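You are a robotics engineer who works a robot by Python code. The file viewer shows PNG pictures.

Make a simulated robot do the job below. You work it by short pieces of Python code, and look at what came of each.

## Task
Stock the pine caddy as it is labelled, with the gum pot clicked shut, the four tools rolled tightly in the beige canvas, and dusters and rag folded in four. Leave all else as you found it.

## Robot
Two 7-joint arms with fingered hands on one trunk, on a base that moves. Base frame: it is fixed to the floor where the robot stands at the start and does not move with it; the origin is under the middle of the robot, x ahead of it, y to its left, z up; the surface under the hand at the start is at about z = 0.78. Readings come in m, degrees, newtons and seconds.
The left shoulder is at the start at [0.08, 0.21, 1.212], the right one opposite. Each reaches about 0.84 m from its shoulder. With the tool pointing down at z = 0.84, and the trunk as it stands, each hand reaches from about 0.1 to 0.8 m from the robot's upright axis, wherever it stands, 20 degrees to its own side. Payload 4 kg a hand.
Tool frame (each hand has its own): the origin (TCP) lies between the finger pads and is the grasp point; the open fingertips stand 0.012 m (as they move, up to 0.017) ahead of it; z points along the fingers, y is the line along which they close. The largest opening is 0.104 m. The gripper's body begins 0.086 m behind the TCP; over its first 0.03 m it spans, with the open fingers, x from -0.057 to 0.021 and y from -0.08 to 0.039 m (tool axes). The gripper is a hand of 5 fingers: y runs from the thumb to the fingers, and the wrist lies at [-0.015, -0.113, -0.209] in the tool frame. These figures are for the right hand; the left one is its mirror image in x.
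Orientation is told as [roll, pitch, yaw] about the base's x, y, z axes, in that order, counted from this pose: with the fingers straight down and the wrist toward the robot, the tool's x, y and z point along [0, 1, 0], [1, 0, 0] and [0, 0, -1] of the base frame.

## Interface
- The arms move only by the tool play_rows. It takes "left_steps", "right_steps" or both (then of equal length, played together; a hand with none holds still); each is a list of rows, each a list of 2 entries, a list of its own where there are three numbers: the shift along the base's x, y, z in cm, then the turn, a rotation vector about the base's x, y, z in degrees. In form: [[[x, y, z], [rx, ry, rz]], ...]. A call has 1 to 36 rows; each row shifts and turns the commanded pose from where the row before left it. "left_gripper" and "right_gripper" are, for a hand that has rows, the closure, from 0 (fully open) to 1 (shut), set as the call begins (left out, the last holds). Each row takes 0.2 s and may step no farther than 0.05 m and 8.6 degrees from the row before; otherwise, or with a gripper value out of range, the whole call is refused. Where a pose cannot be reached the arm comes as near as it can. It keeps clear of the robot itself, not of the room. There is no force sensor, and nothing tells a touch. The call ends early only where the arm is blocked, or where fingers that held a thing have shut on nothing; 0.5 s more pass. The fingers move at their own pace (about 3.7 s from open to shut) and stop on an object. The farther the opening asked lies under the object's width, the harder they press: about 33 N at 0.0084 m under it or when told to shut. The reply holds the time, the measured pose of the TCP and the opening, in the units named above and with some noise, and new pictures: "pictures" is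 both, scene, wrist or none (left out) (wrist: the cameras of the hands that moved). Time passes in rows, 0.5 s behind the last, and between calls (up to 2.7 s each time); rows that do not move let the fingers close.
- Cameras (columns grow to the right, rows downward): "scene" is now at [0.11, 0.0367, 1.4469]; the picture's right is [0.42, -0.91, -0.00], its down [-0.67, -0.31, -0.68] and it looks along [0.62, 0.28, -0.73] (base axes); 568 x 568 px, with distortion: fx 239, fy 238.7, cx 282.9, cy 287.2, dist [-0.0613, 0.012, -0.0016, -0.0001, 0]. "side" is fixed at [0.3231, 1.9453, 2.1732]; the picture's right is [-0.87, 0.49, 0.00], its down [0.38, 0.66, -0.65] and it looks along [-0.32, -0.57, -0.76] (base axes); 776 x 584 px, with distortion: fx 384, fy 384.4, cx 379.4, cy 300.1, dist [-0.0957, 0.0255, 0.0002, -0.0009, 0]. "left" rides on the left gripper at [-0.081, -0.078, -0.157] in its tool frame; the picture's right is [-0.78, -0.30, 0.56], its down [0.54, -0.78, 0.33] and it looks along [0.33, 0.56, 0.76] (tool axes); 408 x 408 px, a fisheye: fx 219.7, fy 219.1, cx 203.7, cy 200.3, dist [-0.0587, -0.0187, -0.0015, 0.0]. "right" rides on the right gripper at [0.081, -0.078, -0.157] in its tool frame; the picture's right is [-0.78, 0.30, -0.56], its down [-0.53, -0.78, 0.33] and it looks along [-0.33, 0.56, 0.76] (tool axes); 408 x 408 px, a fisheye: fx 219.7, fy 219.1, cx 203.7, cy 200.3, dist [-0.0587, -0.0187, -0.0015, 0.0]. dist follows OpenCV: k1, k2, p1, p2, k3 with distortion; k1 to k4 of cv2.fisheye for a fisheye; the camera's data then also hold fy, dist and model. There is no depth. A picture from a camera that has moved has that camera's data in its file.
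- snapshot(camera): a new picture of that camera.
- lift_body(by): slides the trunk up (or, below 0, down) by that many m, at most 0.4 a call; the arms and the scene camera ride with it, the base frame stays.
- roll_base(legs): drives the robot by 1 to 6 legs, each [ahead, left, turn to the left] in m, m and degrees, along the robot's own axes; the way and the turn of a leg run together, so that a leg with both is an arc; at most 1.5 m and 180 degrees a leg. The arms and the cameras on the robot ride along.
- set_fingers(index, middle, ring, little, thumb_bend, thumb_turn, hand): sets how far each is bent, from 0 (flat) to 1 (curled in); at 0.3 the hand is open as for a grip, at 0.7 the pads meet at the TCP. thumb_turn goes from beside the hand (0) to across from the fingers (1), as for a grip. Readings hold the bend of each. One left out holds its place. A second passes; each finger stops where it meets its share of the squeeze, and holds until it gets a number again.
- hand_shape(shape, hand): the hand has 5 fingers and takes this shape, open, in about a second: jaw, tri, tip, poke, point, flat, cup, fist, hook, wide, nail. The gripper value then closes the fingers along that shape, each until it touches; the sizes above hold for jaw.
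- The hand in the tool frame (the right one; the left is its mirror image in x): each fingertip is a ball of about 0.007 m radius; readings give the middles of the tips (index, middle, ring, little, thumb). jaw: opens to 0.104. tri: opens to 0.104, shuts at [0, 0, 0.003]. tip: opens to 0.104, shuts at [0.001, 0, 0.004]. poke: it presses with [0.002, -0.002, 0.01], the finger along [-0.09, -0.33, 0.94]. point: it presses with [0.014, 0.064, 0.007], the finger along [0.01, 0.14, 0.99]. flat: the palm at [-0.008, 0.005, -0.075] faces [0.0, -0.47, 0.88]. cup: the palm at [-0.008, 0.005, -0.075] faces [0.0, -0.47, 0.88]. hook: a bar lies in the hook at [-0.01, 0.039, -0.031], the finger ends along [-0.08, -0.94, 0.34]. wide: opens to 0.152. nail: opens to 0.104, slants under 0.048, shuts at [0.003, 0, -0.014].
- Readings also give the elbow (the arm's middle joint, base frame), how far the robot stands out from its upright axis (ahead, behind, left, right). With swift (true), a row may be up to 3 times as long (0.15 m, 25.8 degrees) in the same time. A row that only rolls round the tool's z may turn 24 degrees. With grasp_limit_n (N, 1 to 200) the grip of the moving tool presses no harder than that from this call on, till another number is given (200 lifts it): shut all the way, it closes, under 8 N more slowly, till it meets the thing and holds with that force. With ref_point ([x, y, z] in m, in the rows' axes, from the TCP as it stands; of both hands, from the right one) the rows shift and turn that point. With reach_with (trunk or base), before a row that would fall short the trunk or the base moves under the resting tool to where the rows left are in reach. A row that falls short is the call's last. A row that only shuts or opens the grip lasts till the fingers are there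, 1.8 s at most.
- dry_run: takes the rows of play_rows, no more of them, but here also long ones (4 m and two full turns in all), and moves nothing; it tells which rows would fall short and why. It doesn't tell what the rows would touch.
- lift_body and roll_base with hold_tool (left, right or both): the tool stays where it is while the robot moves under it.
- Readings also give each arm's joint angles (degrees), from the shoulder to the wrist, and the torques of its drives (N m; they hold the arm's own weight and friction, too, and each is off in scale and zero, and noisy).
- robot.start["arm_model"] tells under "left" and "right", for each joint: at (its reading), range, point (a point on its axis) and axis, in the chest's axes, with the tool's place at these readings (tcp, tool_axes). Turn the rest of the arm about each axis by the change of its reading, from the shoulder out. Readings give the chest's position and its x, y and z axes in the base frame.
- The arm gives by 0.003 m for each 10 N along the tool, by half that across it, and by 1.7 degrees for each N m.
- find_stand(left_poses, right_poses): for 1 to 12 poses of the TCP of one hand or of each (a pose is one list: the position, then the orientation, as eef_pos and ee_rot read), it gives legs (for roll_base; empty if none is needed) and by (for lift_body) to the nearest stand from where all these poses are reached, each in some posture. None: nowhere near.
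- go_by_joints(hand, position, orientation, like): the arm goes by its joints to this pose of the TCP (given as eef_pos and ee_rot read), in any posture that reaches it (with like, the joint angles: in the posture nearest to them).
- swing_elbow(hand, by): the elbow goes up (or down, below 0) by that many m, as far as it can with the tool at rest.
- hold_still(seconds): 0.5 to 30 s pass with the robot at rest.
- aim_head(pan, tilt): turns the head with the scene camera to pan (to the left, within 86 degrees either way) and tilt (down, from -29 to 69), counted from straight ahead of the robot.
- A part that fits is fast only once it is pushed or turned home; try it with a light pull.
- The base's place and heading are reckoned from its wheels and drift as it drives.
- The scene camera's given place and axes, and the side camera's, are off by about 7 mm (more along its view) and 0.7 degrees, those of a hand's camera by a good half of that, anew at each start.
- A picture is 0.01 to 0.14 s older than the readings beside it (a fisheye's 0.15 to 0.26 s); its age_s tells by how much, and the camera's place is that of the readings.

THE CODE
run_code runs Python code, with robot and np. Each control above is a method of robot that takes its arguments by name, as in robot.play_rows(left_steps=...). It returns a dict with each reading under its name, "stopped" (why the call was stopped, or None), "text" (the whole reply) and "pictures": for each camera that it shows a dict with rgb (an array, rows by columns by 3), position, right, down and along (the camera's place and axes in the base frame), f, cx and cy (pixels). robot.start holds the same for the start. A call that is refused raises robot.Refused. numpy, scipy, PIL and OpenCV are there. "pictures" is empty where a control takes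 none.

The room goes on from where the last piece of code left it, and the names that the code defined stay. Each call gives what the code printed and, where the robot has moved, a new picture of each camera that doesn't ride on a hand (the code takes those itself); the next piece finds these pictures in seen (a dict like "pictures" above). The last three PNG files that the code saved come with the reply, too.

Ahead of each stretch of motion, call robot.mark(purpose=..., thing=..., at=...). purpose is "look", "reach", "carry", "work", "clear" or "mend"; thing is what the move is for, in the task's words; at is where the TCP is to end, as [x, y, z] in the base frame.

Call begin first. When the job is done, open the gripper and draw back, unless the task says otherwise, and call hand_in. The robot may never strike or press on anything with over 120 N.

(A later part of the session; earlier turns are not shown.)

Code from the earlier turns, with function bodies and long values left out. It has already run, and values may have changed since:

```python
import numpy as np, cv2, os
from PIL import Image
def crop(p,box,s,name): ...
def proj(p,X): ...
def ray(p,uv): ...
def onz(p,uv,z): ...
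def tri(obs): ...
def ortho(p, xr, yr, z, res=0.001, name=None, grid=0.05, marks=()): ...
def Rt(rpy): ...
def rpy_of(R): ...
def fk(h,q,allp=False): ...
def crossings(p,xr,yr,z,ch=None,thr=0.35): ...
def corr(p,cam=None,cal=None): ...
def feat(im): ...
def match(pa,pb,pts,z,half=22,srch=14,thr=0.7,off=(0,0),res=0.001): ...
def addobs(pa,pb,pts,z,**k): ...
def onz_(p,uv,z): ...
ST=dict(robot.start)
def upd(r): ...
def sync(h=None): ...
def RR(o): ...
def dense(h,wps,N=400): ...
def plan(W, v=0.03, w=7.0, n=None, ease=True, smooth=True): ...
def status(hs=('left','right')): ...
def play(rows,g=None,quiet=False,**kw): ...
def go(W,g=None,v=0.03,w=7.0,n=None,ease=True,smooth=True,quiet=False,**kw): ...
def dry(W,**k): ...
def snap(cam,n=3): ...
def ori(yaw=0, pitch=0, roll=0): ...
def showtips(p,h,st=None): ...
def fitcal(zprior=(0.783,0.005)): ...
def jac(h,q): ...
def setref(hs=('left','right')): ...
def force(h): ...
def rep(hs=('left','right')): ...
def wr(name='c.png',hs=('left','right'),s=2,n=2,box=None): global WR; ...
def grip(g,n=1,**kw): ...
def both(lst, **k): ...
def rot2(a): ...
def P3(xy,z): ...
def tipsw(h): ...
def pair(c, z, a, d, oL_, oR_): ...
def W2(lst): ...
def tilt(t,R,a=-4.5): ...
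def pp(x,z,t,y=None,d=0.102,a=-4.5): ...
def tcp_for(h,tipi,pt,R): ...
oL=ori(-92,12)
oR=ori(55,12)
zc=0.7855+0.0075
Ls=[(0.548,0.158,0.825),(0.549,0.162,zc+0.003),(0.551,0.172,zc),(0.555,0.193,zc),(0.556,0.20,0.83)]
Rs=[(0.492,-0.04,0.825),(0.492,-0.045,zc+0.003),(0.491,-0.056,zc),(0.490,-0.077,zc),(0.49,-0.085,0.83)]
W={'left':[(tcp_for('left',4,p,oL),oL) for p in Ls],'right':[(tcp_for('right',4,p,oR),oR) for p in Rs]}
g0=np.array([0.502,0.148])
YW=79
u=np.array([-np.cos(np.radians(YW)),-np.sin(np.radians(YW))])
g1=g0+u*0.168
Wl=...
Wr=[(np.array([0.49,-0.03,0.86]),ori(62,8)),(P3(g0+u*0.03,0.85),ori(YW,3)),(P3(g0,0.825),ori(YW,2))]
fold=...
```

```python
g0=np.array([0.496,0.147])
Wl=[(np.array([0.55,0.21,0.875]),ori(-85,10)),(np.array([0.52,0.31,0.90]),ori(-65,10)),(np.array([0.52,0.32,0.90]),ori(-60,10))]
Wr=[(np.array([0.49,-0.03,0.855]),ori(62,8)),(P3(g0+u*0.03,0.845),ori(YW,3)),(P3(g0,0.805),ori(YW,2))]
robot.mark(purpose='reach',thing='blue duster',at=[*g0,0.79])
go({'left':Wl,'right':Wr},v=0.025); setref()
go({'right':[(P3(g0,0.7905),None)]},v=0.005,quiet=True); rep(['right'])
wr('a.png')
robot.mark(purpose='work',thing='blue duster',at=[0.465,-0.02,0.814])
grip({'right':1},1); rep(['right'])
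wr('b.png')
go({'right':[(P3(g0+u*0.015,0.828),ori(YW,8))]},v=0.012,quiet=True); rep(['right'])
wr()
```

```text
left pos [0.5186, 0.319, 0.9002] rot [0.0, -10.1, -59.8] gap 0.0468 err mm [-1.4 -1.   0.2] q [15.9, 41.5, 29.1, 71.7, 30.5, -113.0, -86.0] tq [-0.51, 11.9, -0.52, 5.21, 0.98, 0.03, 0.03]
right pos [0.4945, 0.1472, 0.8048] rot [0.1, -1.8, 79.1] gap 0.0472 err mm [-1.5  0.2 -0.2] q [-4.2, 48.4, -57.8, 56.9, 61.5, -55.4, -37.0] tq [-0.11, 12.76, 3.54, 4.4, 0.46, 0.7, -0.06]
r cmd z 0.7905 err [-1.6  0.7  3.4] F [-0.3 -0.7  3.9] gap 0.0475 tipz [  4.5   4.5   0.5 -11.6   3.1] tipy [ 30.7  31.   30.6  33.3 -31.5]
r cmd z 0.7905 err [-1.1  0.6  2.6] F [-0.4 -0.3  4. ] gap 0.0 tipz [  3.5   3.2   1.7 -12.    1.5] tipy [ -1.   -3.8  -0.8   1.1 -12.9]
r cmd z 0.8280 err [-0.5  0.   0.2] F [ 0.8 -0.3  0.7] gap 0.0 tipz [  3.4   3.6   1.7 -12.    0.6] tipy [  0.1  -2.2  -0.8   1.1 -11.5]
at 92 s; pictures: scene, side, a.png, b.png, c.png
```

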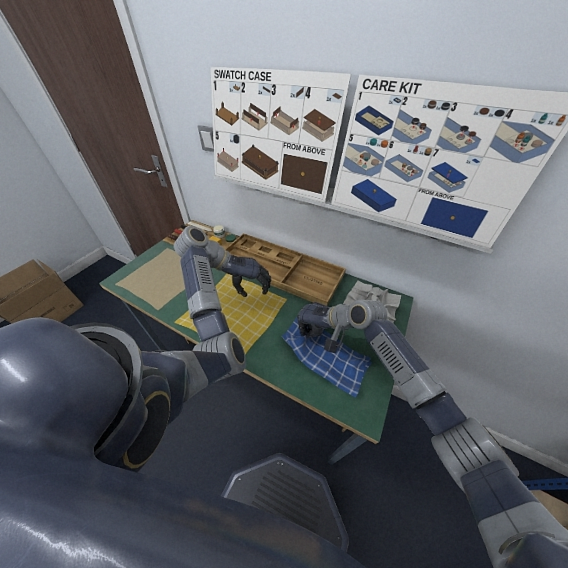

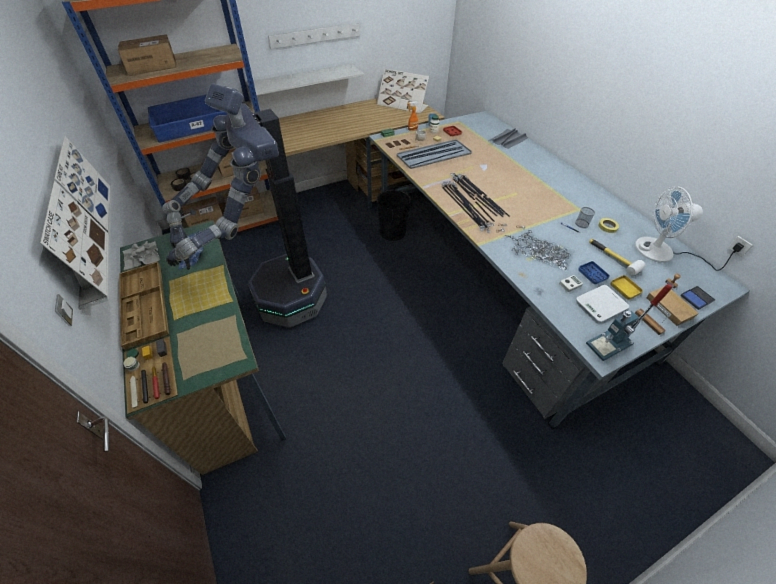

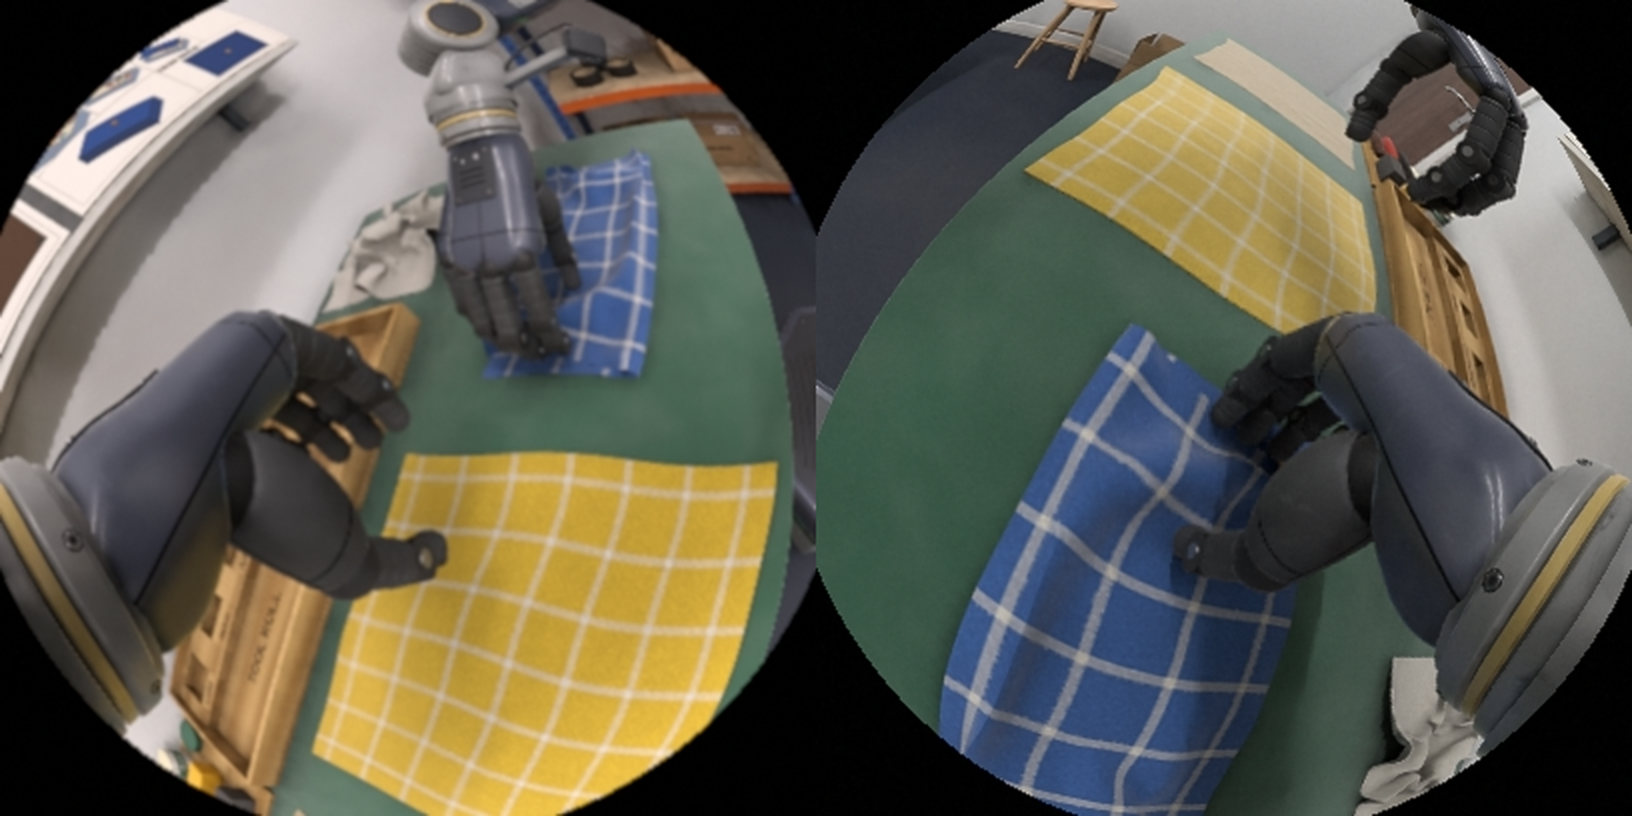

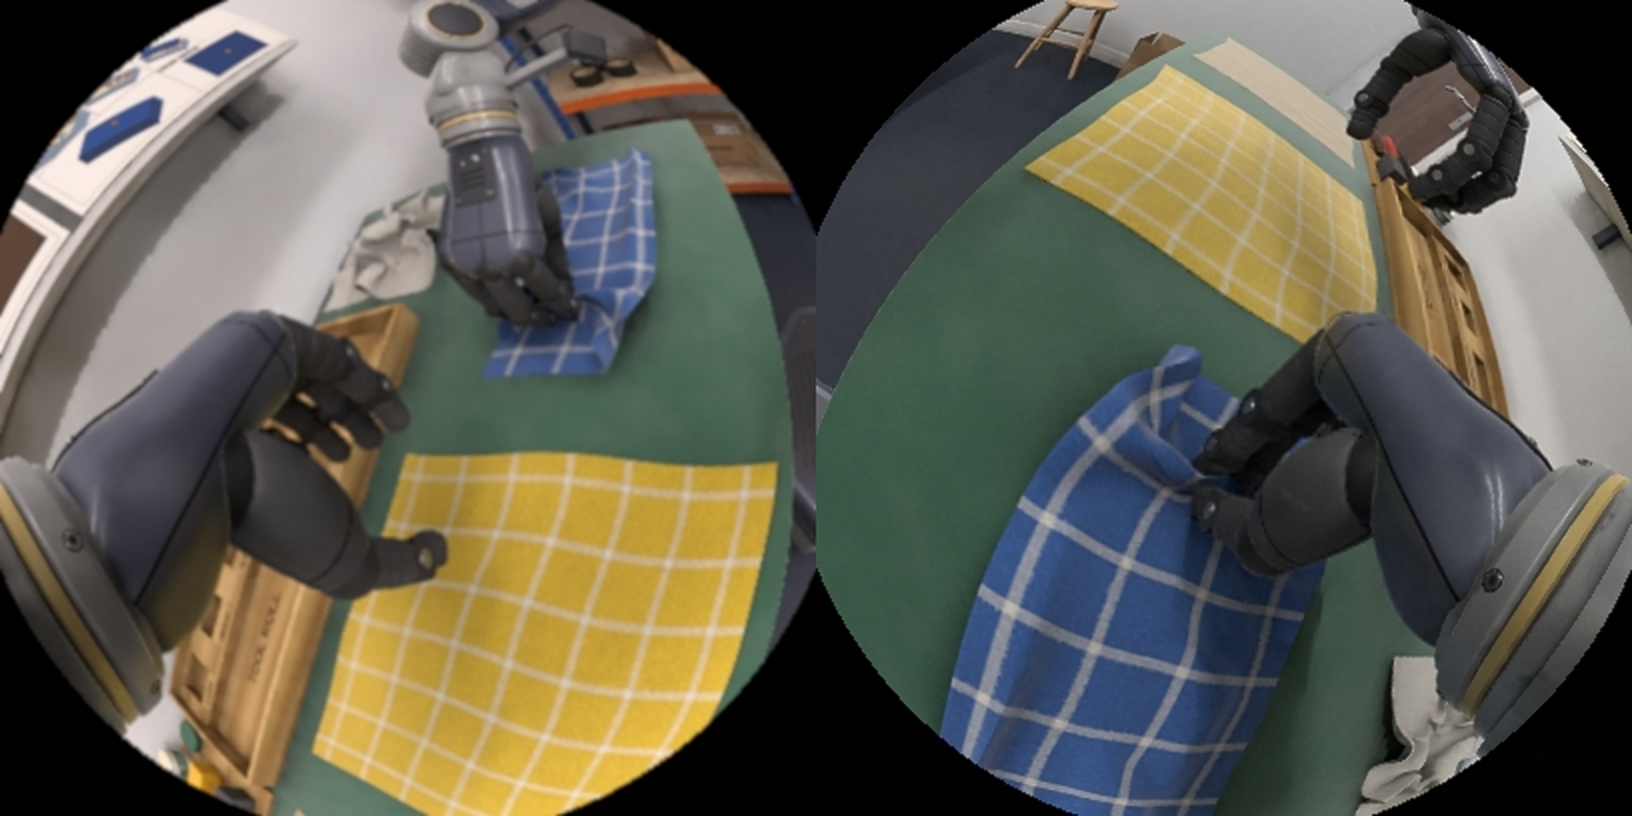

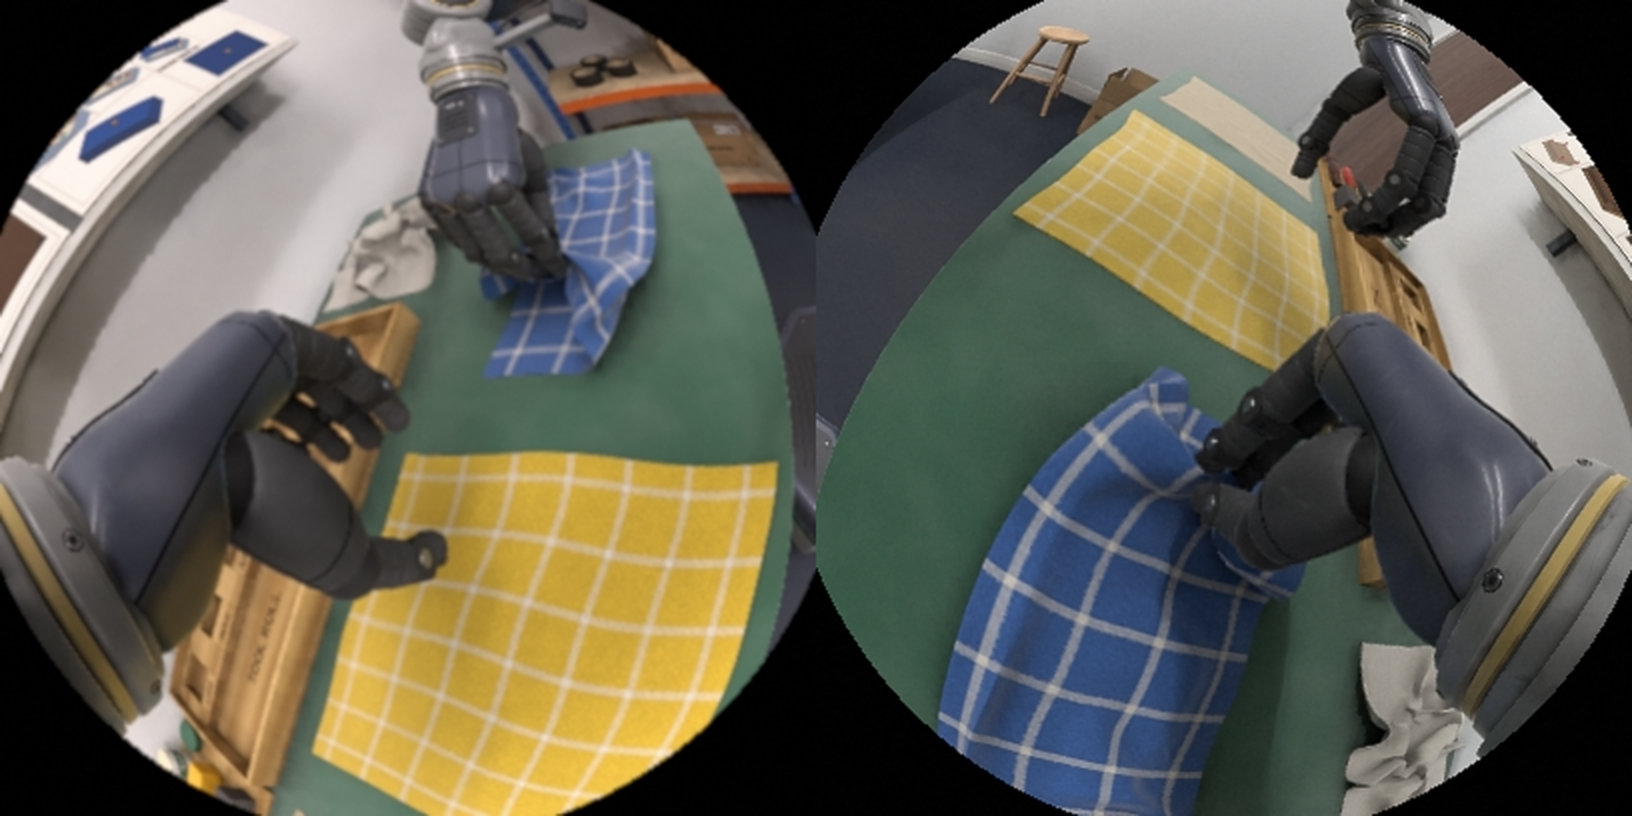

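```python
robot.mark(purpose='mend',thing='blue duster',at=[*g0,0.795])
go({'right':[(P3(g0-u*0.004,0.81),ori(YW,2)),(P3(g0-u*0.006,0.795),ori(YW,2))]},v=0.012,quiet=True)
go({'right':[(P3(g0-u*0.008,0.795),ori(YW,2))]},g={'right':0.45},n=11,quiet=True)
go({'right':[(P3(g0-u*0.012,0.825),ori(YW,2))]},v=0.012,quiet=True); rep(['right'])
wr()
mk=list(tipsw('right')[[0,1,2,4]]); print(np.round(mk,3))
Image.fromarray(np.hstack([ortho(WR['left'],(0.33,0.62),(-0.13,0.25),0.787,0.0005,marks=mk),ortho(WR['right'],(0.33,0.62),(-0.13,0.25),0.787,0.0005,marks=mk)])).save('a.png')
```

```text
r cmd z 0.8250 err [-1.8 -0.4 -0.1] F [ 0.2  0.3 -0.7] gap 0.0554 tipz [  3.6   4.6   0.1 -12.    3. ] tipy [ 35.3  36.3  36.3  38.6 -37.1]
[[0.497 0.194 0.822]
 [0.514 0.192 0.821]
 [0.531 0.189 0.826]
 [0.489 0.122 0.821]]
at 98 s; pictures: scene, side, c.png, a.png
```

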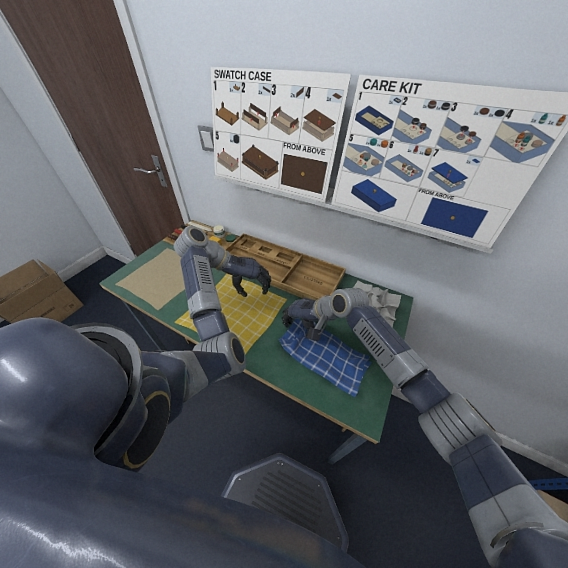

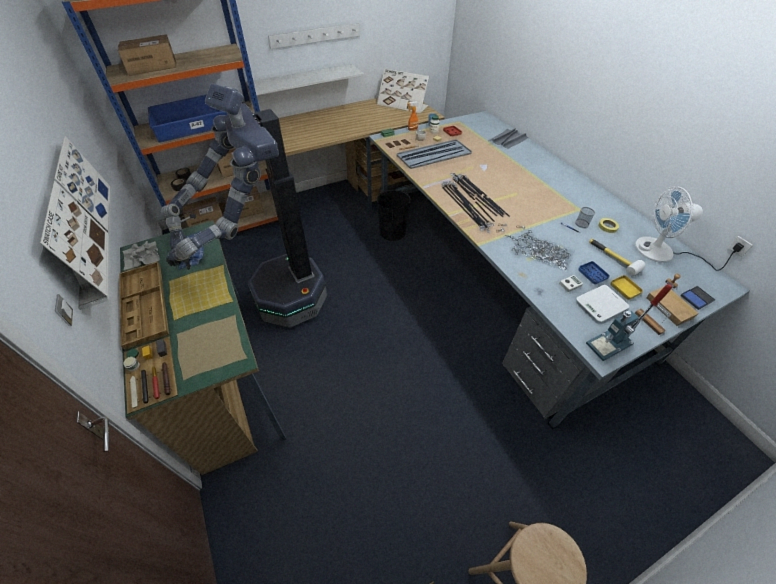

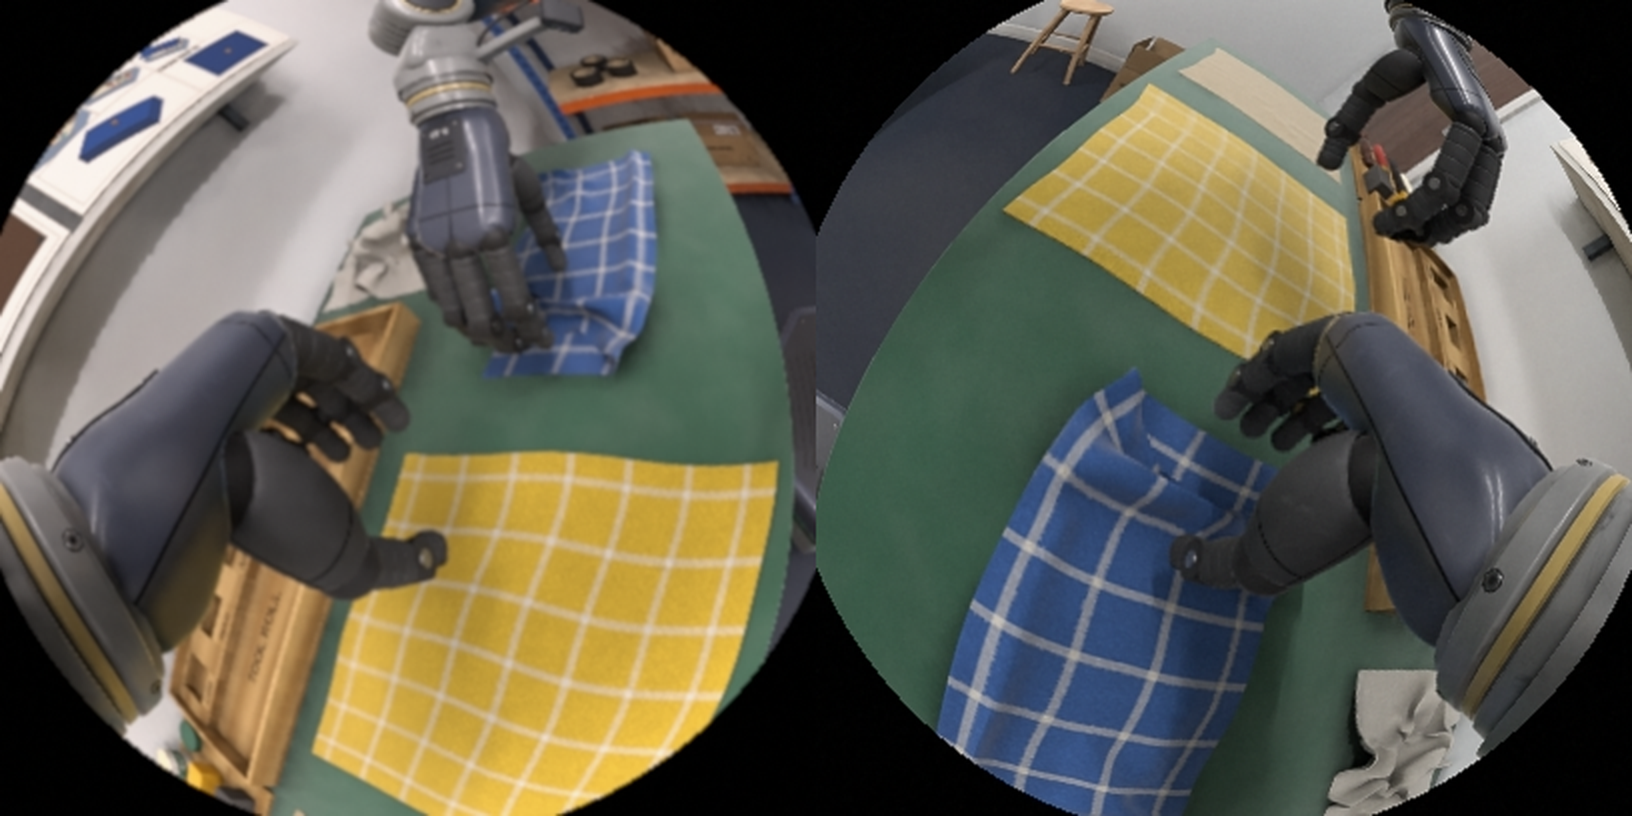

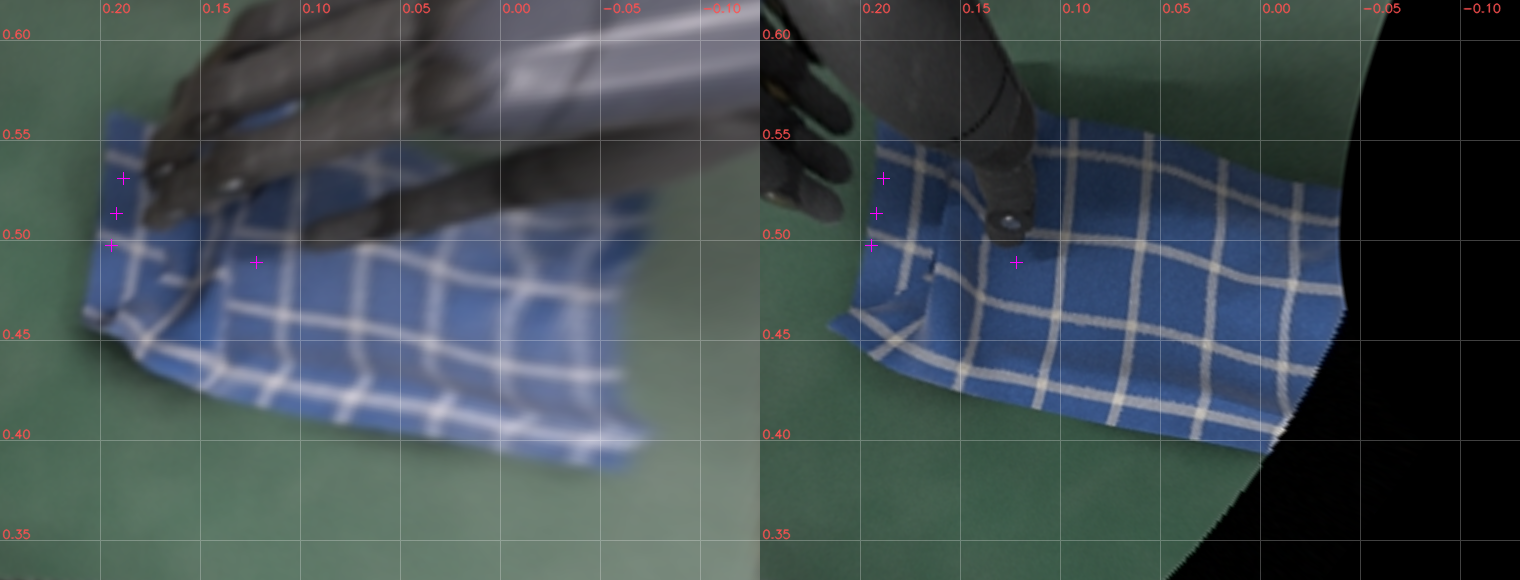

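```python
oS=ori(YW,-10)
zc=0.7825+0.007
pts=[(0.494,0.170,0.812),(0.492,0.159,0.797),(0.492,0.157,zc)]
go({'right':[(tcp_for('right',0,p,oS),oS) for p in pts]},v=0.008,quiet=True); rep(['right'])
wr('b.png')
pts=[(0.497,0.190,zc),(0.498,0.194,0.82)]
go({'right':[(tcp_for('right',0,p,oS),oS) for p in pts]},v=0.007,smooth=False,ease=False,quiet=True)
wr()
mk=list(tipsw('right')[[0,1,2,4]]); print(np.round(mk,3))
Image.fromarray(np.hstack([ortho(WR['left'],(0.33,0.62),(-0.13,0.25),0.787,0.0005,marks=mk),ortho(WR['right'],(0.33,0.62),(-0.13,0.25),0.787,0.0005,marks=mk)])).save('a.png')
```

```text
r cmd z 0.7992 err [-2.1 -0.2  0.4] F [0.1 1.6 0.7] gap 0.0554 tipz [  4.1   4.6   0.1 -12.    3. ] tipy [ 36.   36.3  36.3  38.6 -37.1]
[[0.496 0.193 0.82 ]
 [0.513 0.19  0.819]
 [0.53  0.188 0.824]
 [0.488 0.122 0.833]]
at 102 s; pictures: scene, side, b.png, c.png, a.png
```

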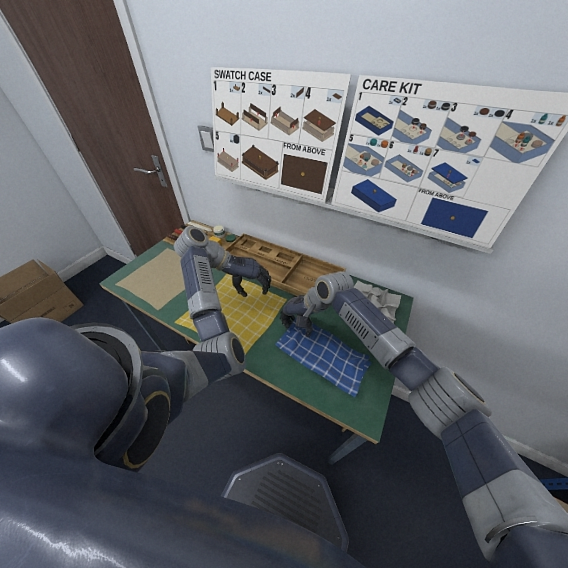

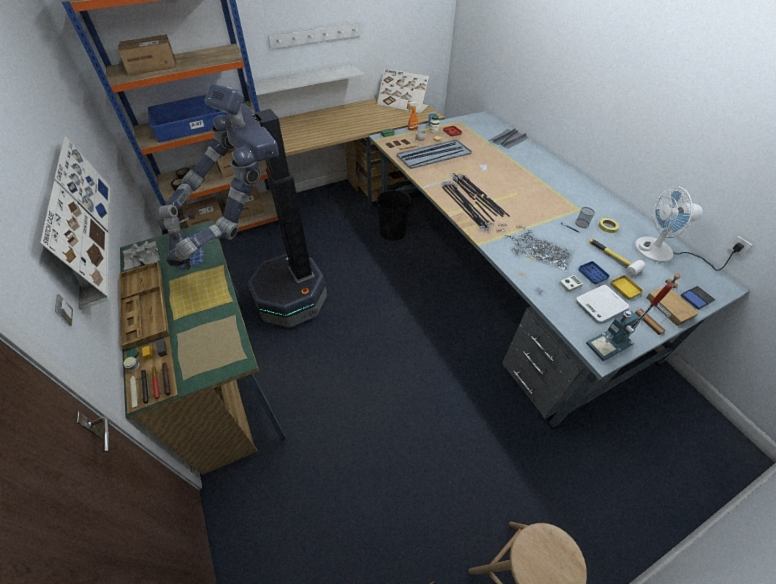

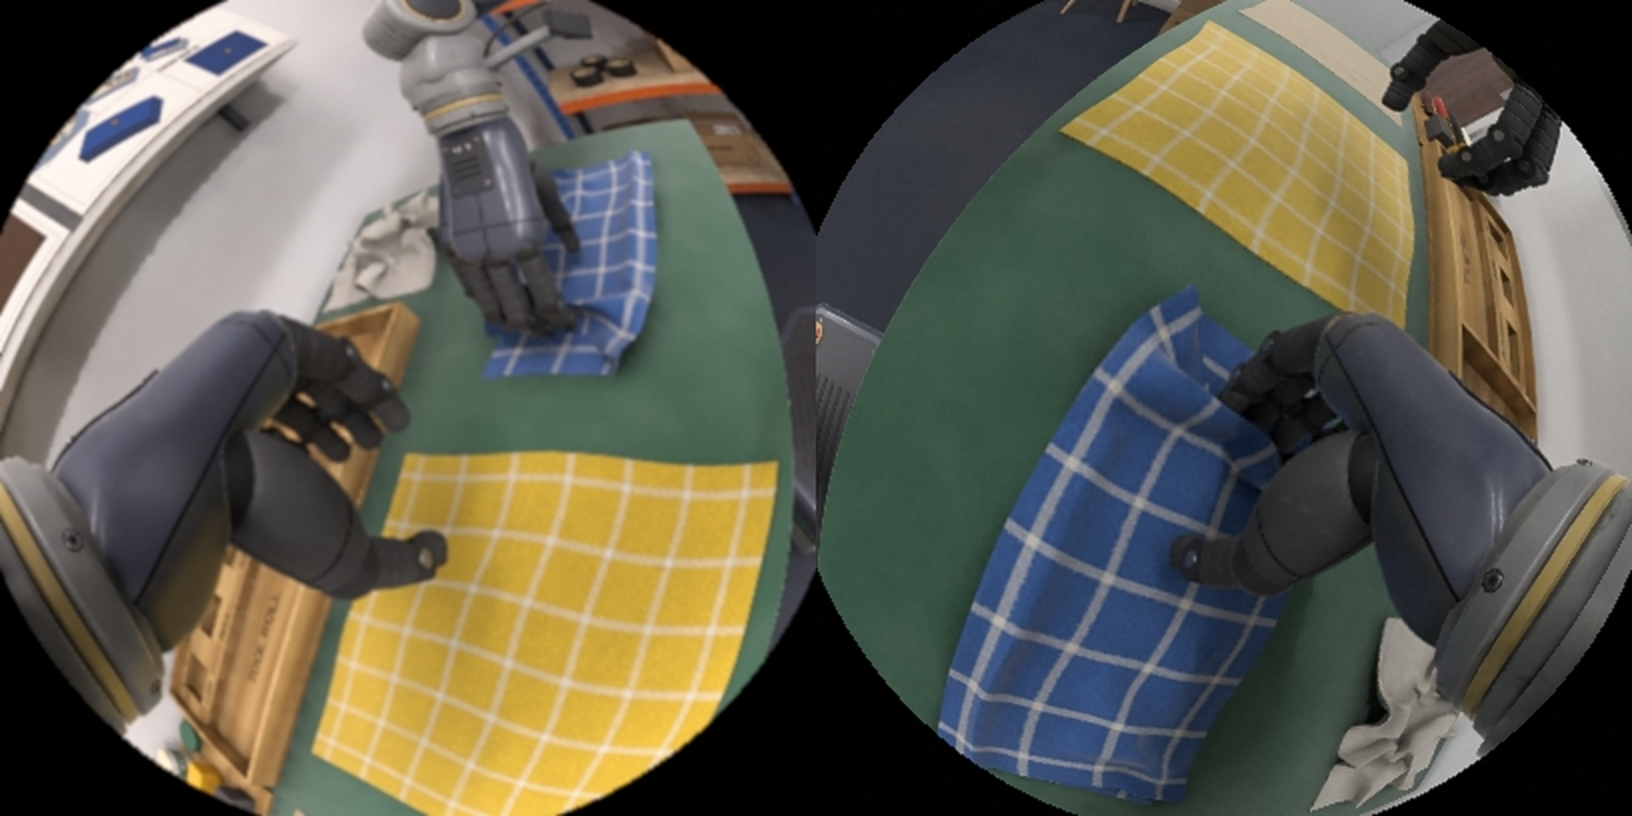

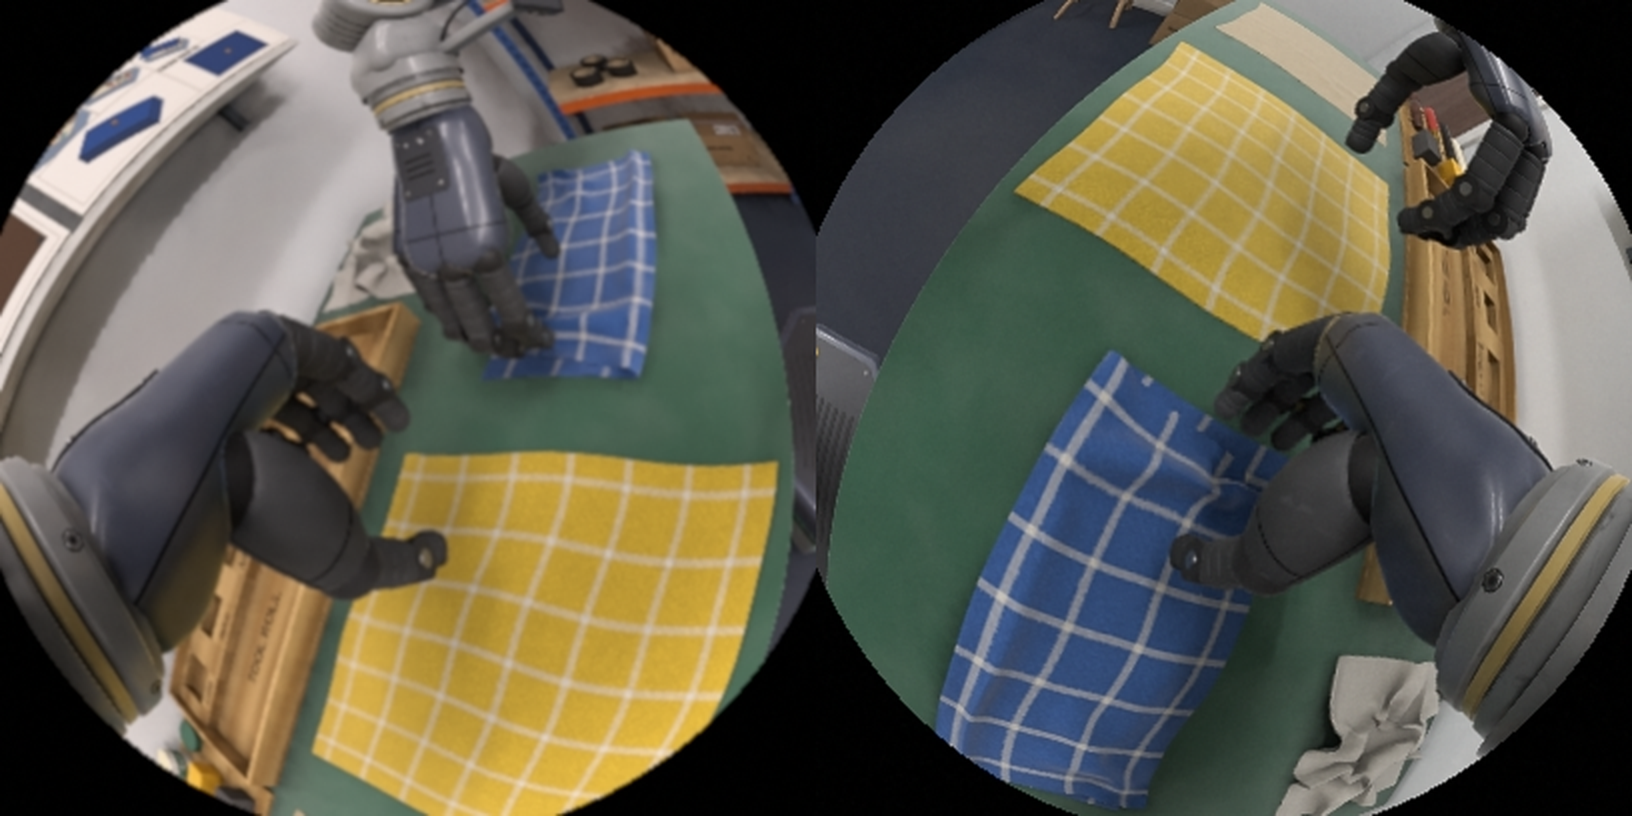

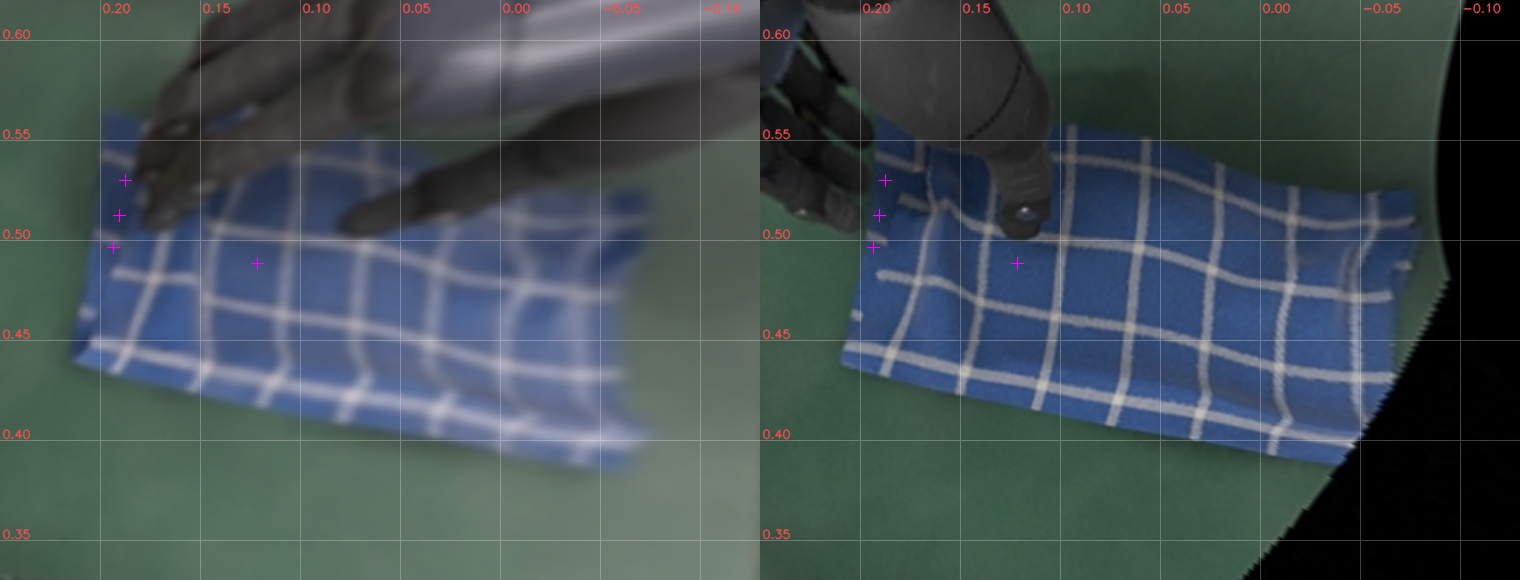

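```python
oS=ori(YW,1)
g0=tcp_for('right',0,(0.500,0.1965,0.79),oS)[:2]; print(g0)
robot.mark(purpose='reach',thing='blue duster',at=[*g0,0.79])
go({'right':[(P3(g0-u*0.004,0.806),oS),(P3(g0,0.7895),oS)]},v=0.007,quiet=True); rep(['right'])
wr('a.png')
robot.mark(purpose='work',thing='blue duster',at=[0.465,-0.02,0.814])
g0b=g0+u*0.026
go({'right':[(P3(g0b,0.7895),oS)]},g={'right':1},n=10,ease=False,quiet=True); rep(['right'])
wr('b.png')
go({'right':[(P3(g0b+u*0.005,0.825),ori(YW,8))]},v=0.012,quiet=True); rep(['right'])
wr()
```

```text
[0.49930252 0.15989447]
r cmd z 0.7895 err [-1.4  0.8  3.7] F [-0.3  0.7  5.3] gap 0.0569 tipz [  4.1   4.6   0.1 -12.    2.7] tipy [ 36.   36.3  36.3  38.6 -36.3]
r cmd z 0.7895 err [-1.4  1.   4.4] F [0.4 1.5 7.8] gap 0.0 tipz [  4.5   5.3   1.7 -11.7   4.2] tipy [ 5.8  3.5  0.5  1.8 -9.6]
r cmd z 0.8250 err [-2.  -1.3 -0.5] F [1.  0.1 0.1] gap 0.0 tipz [  5.    3.8   1.7 -11.7   3. ] tipy [ 6.4 -0.2  0.5  1.8 -5.8]
at 109 s; pictures: scene, side, a.png, b.png, c.png
```

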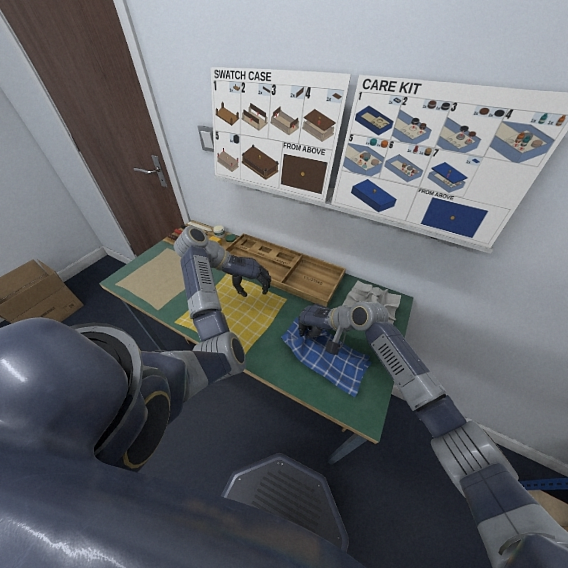

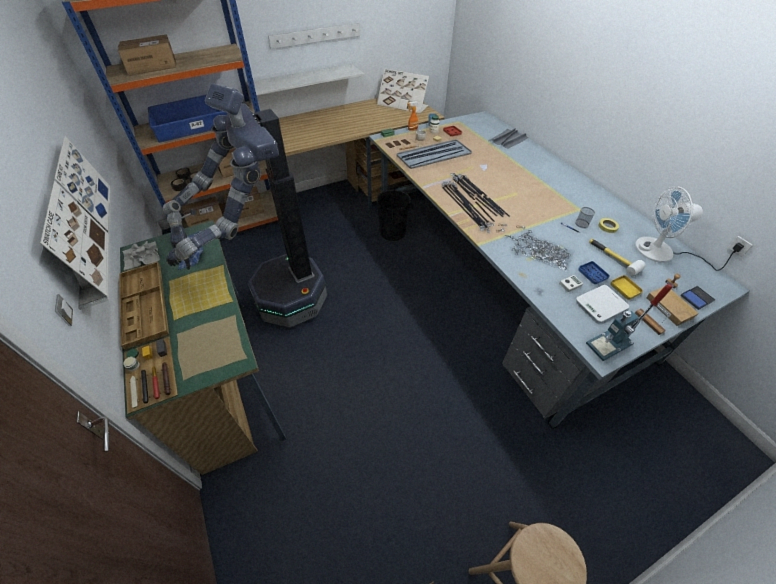

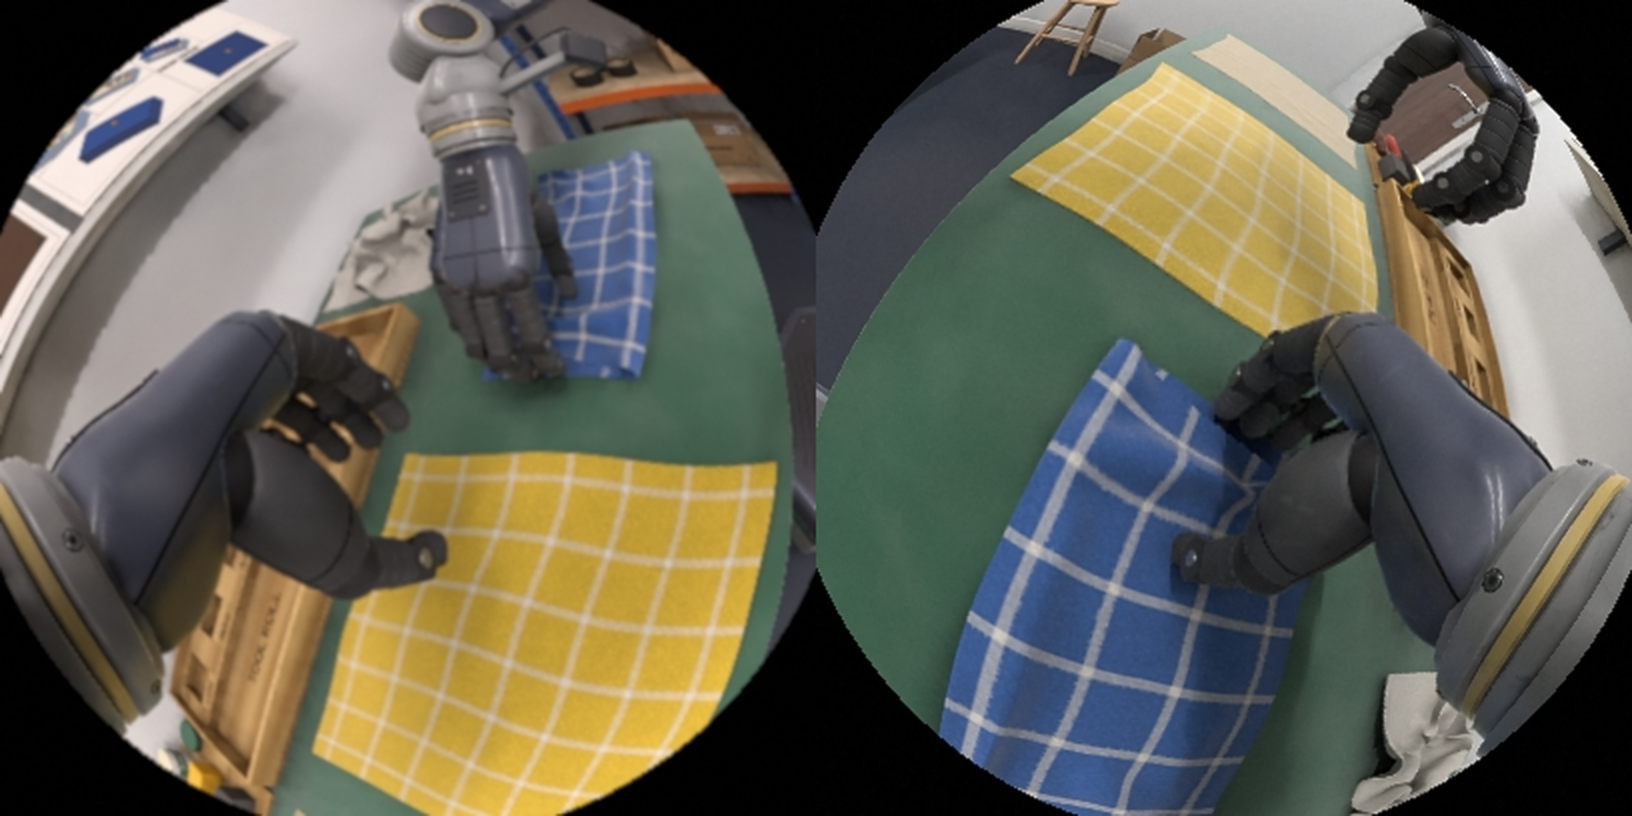

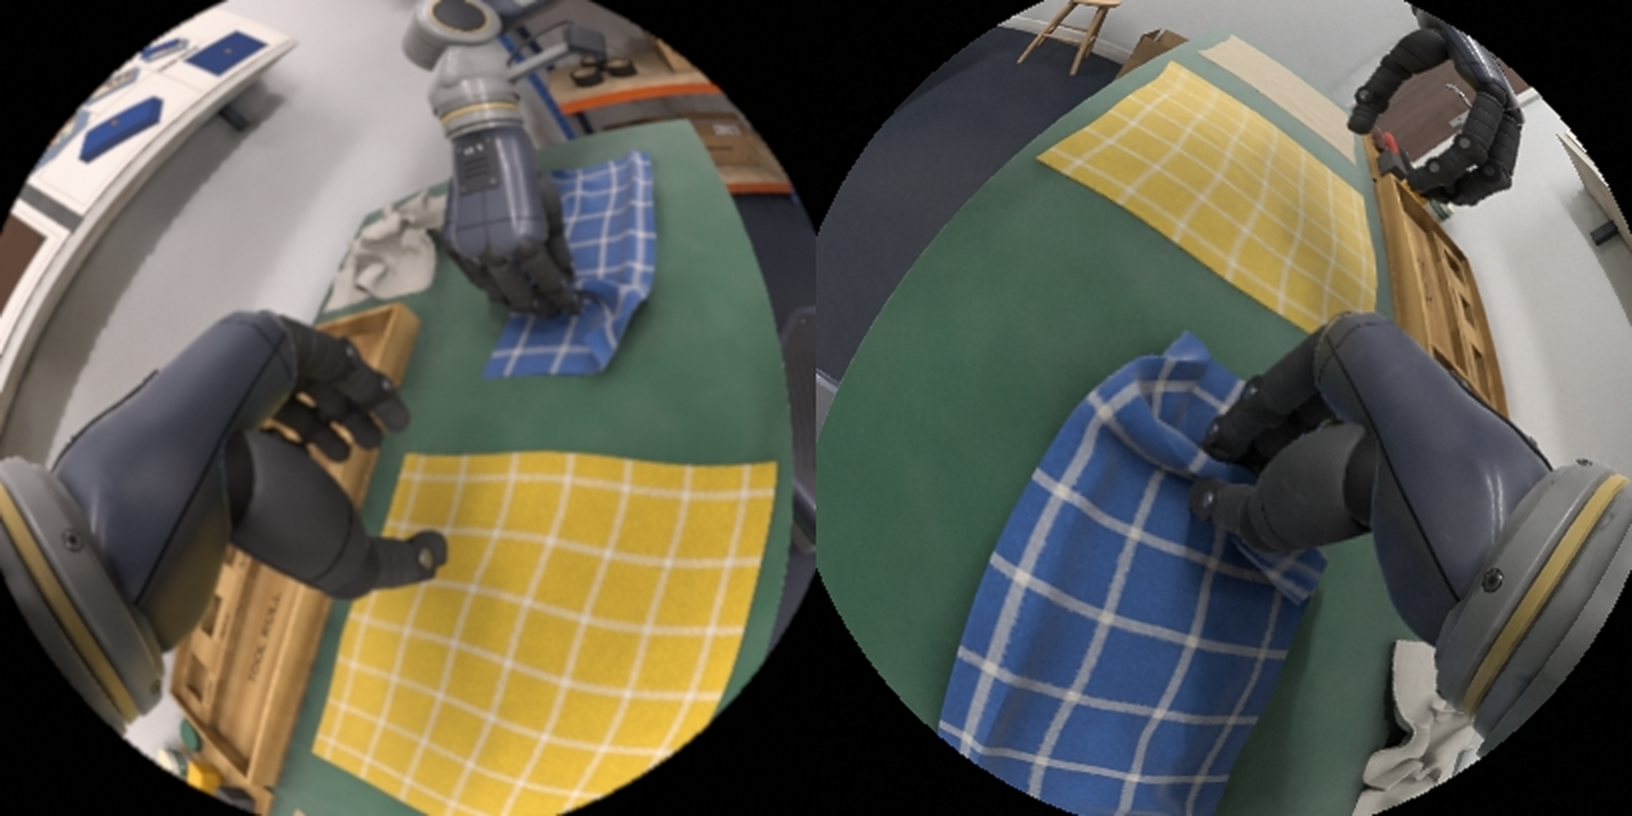

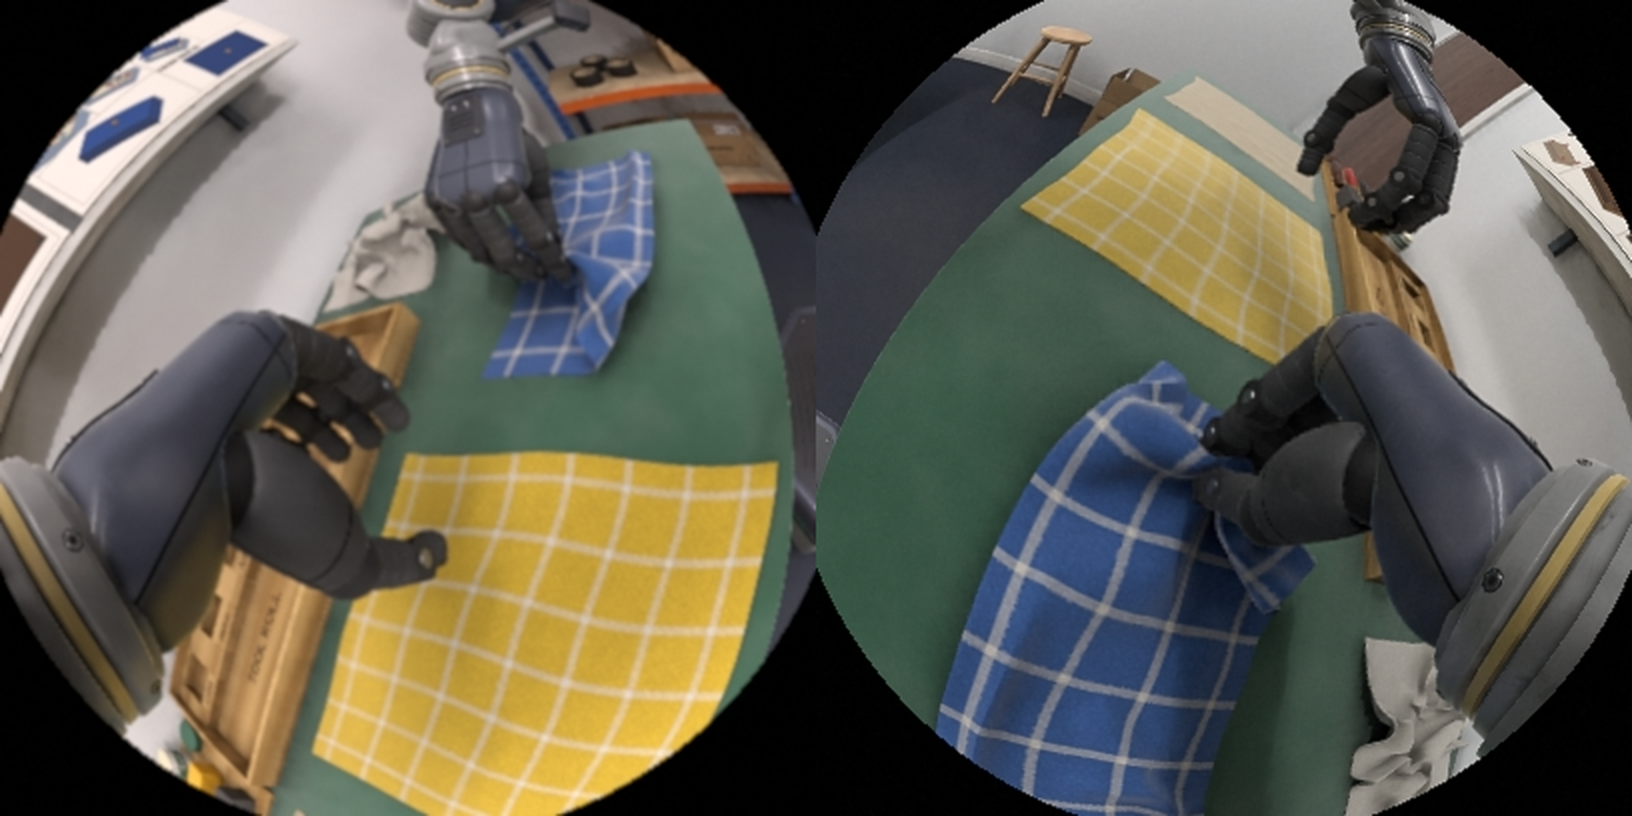

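```python
robot.mark(purpose='mend',thing='blue duster',at=[0.50,0.18,0.81])
go({'right':[(P3(g0-u*0.004,0.815),ori(YW,10)),(P3(g0-u*0.014,0.808),ori(YW,15))]},v=0.01,quiet=True)
wr('b.png')
go({'right':[(P3(g0-u*0.018,0.812),ori(YW,15))]},g={'right':0.45},n=10,quiet=True)
go({'right':[(P3(g0-u*0.02,0.85),ori(YW,10))]},v=0.015,quiet=True); rep(['right'])
wr()
Image.fromarray(np.hstack([ortho(WR['left'],(0.33,0.62),(-0.13,0.25),0.787,0.0005),ortho(WR['right'],(0.33,0.62),(-0.13,0.25),0.787,0.0005)])).save('a.png')
```

```text
r cmd z 0.8500 err [-1.4 -0.9 -0.5] F [ 0.2 -0.4 -0.1] gap 0.0565 tipz [  3.4   3.4   0.2 -12.    3.4] tipy [ 34.9  36.1  35.6  37.9 -36.2]
at 115 s; pictures: scene, side, b.png, c.png, a.png
```

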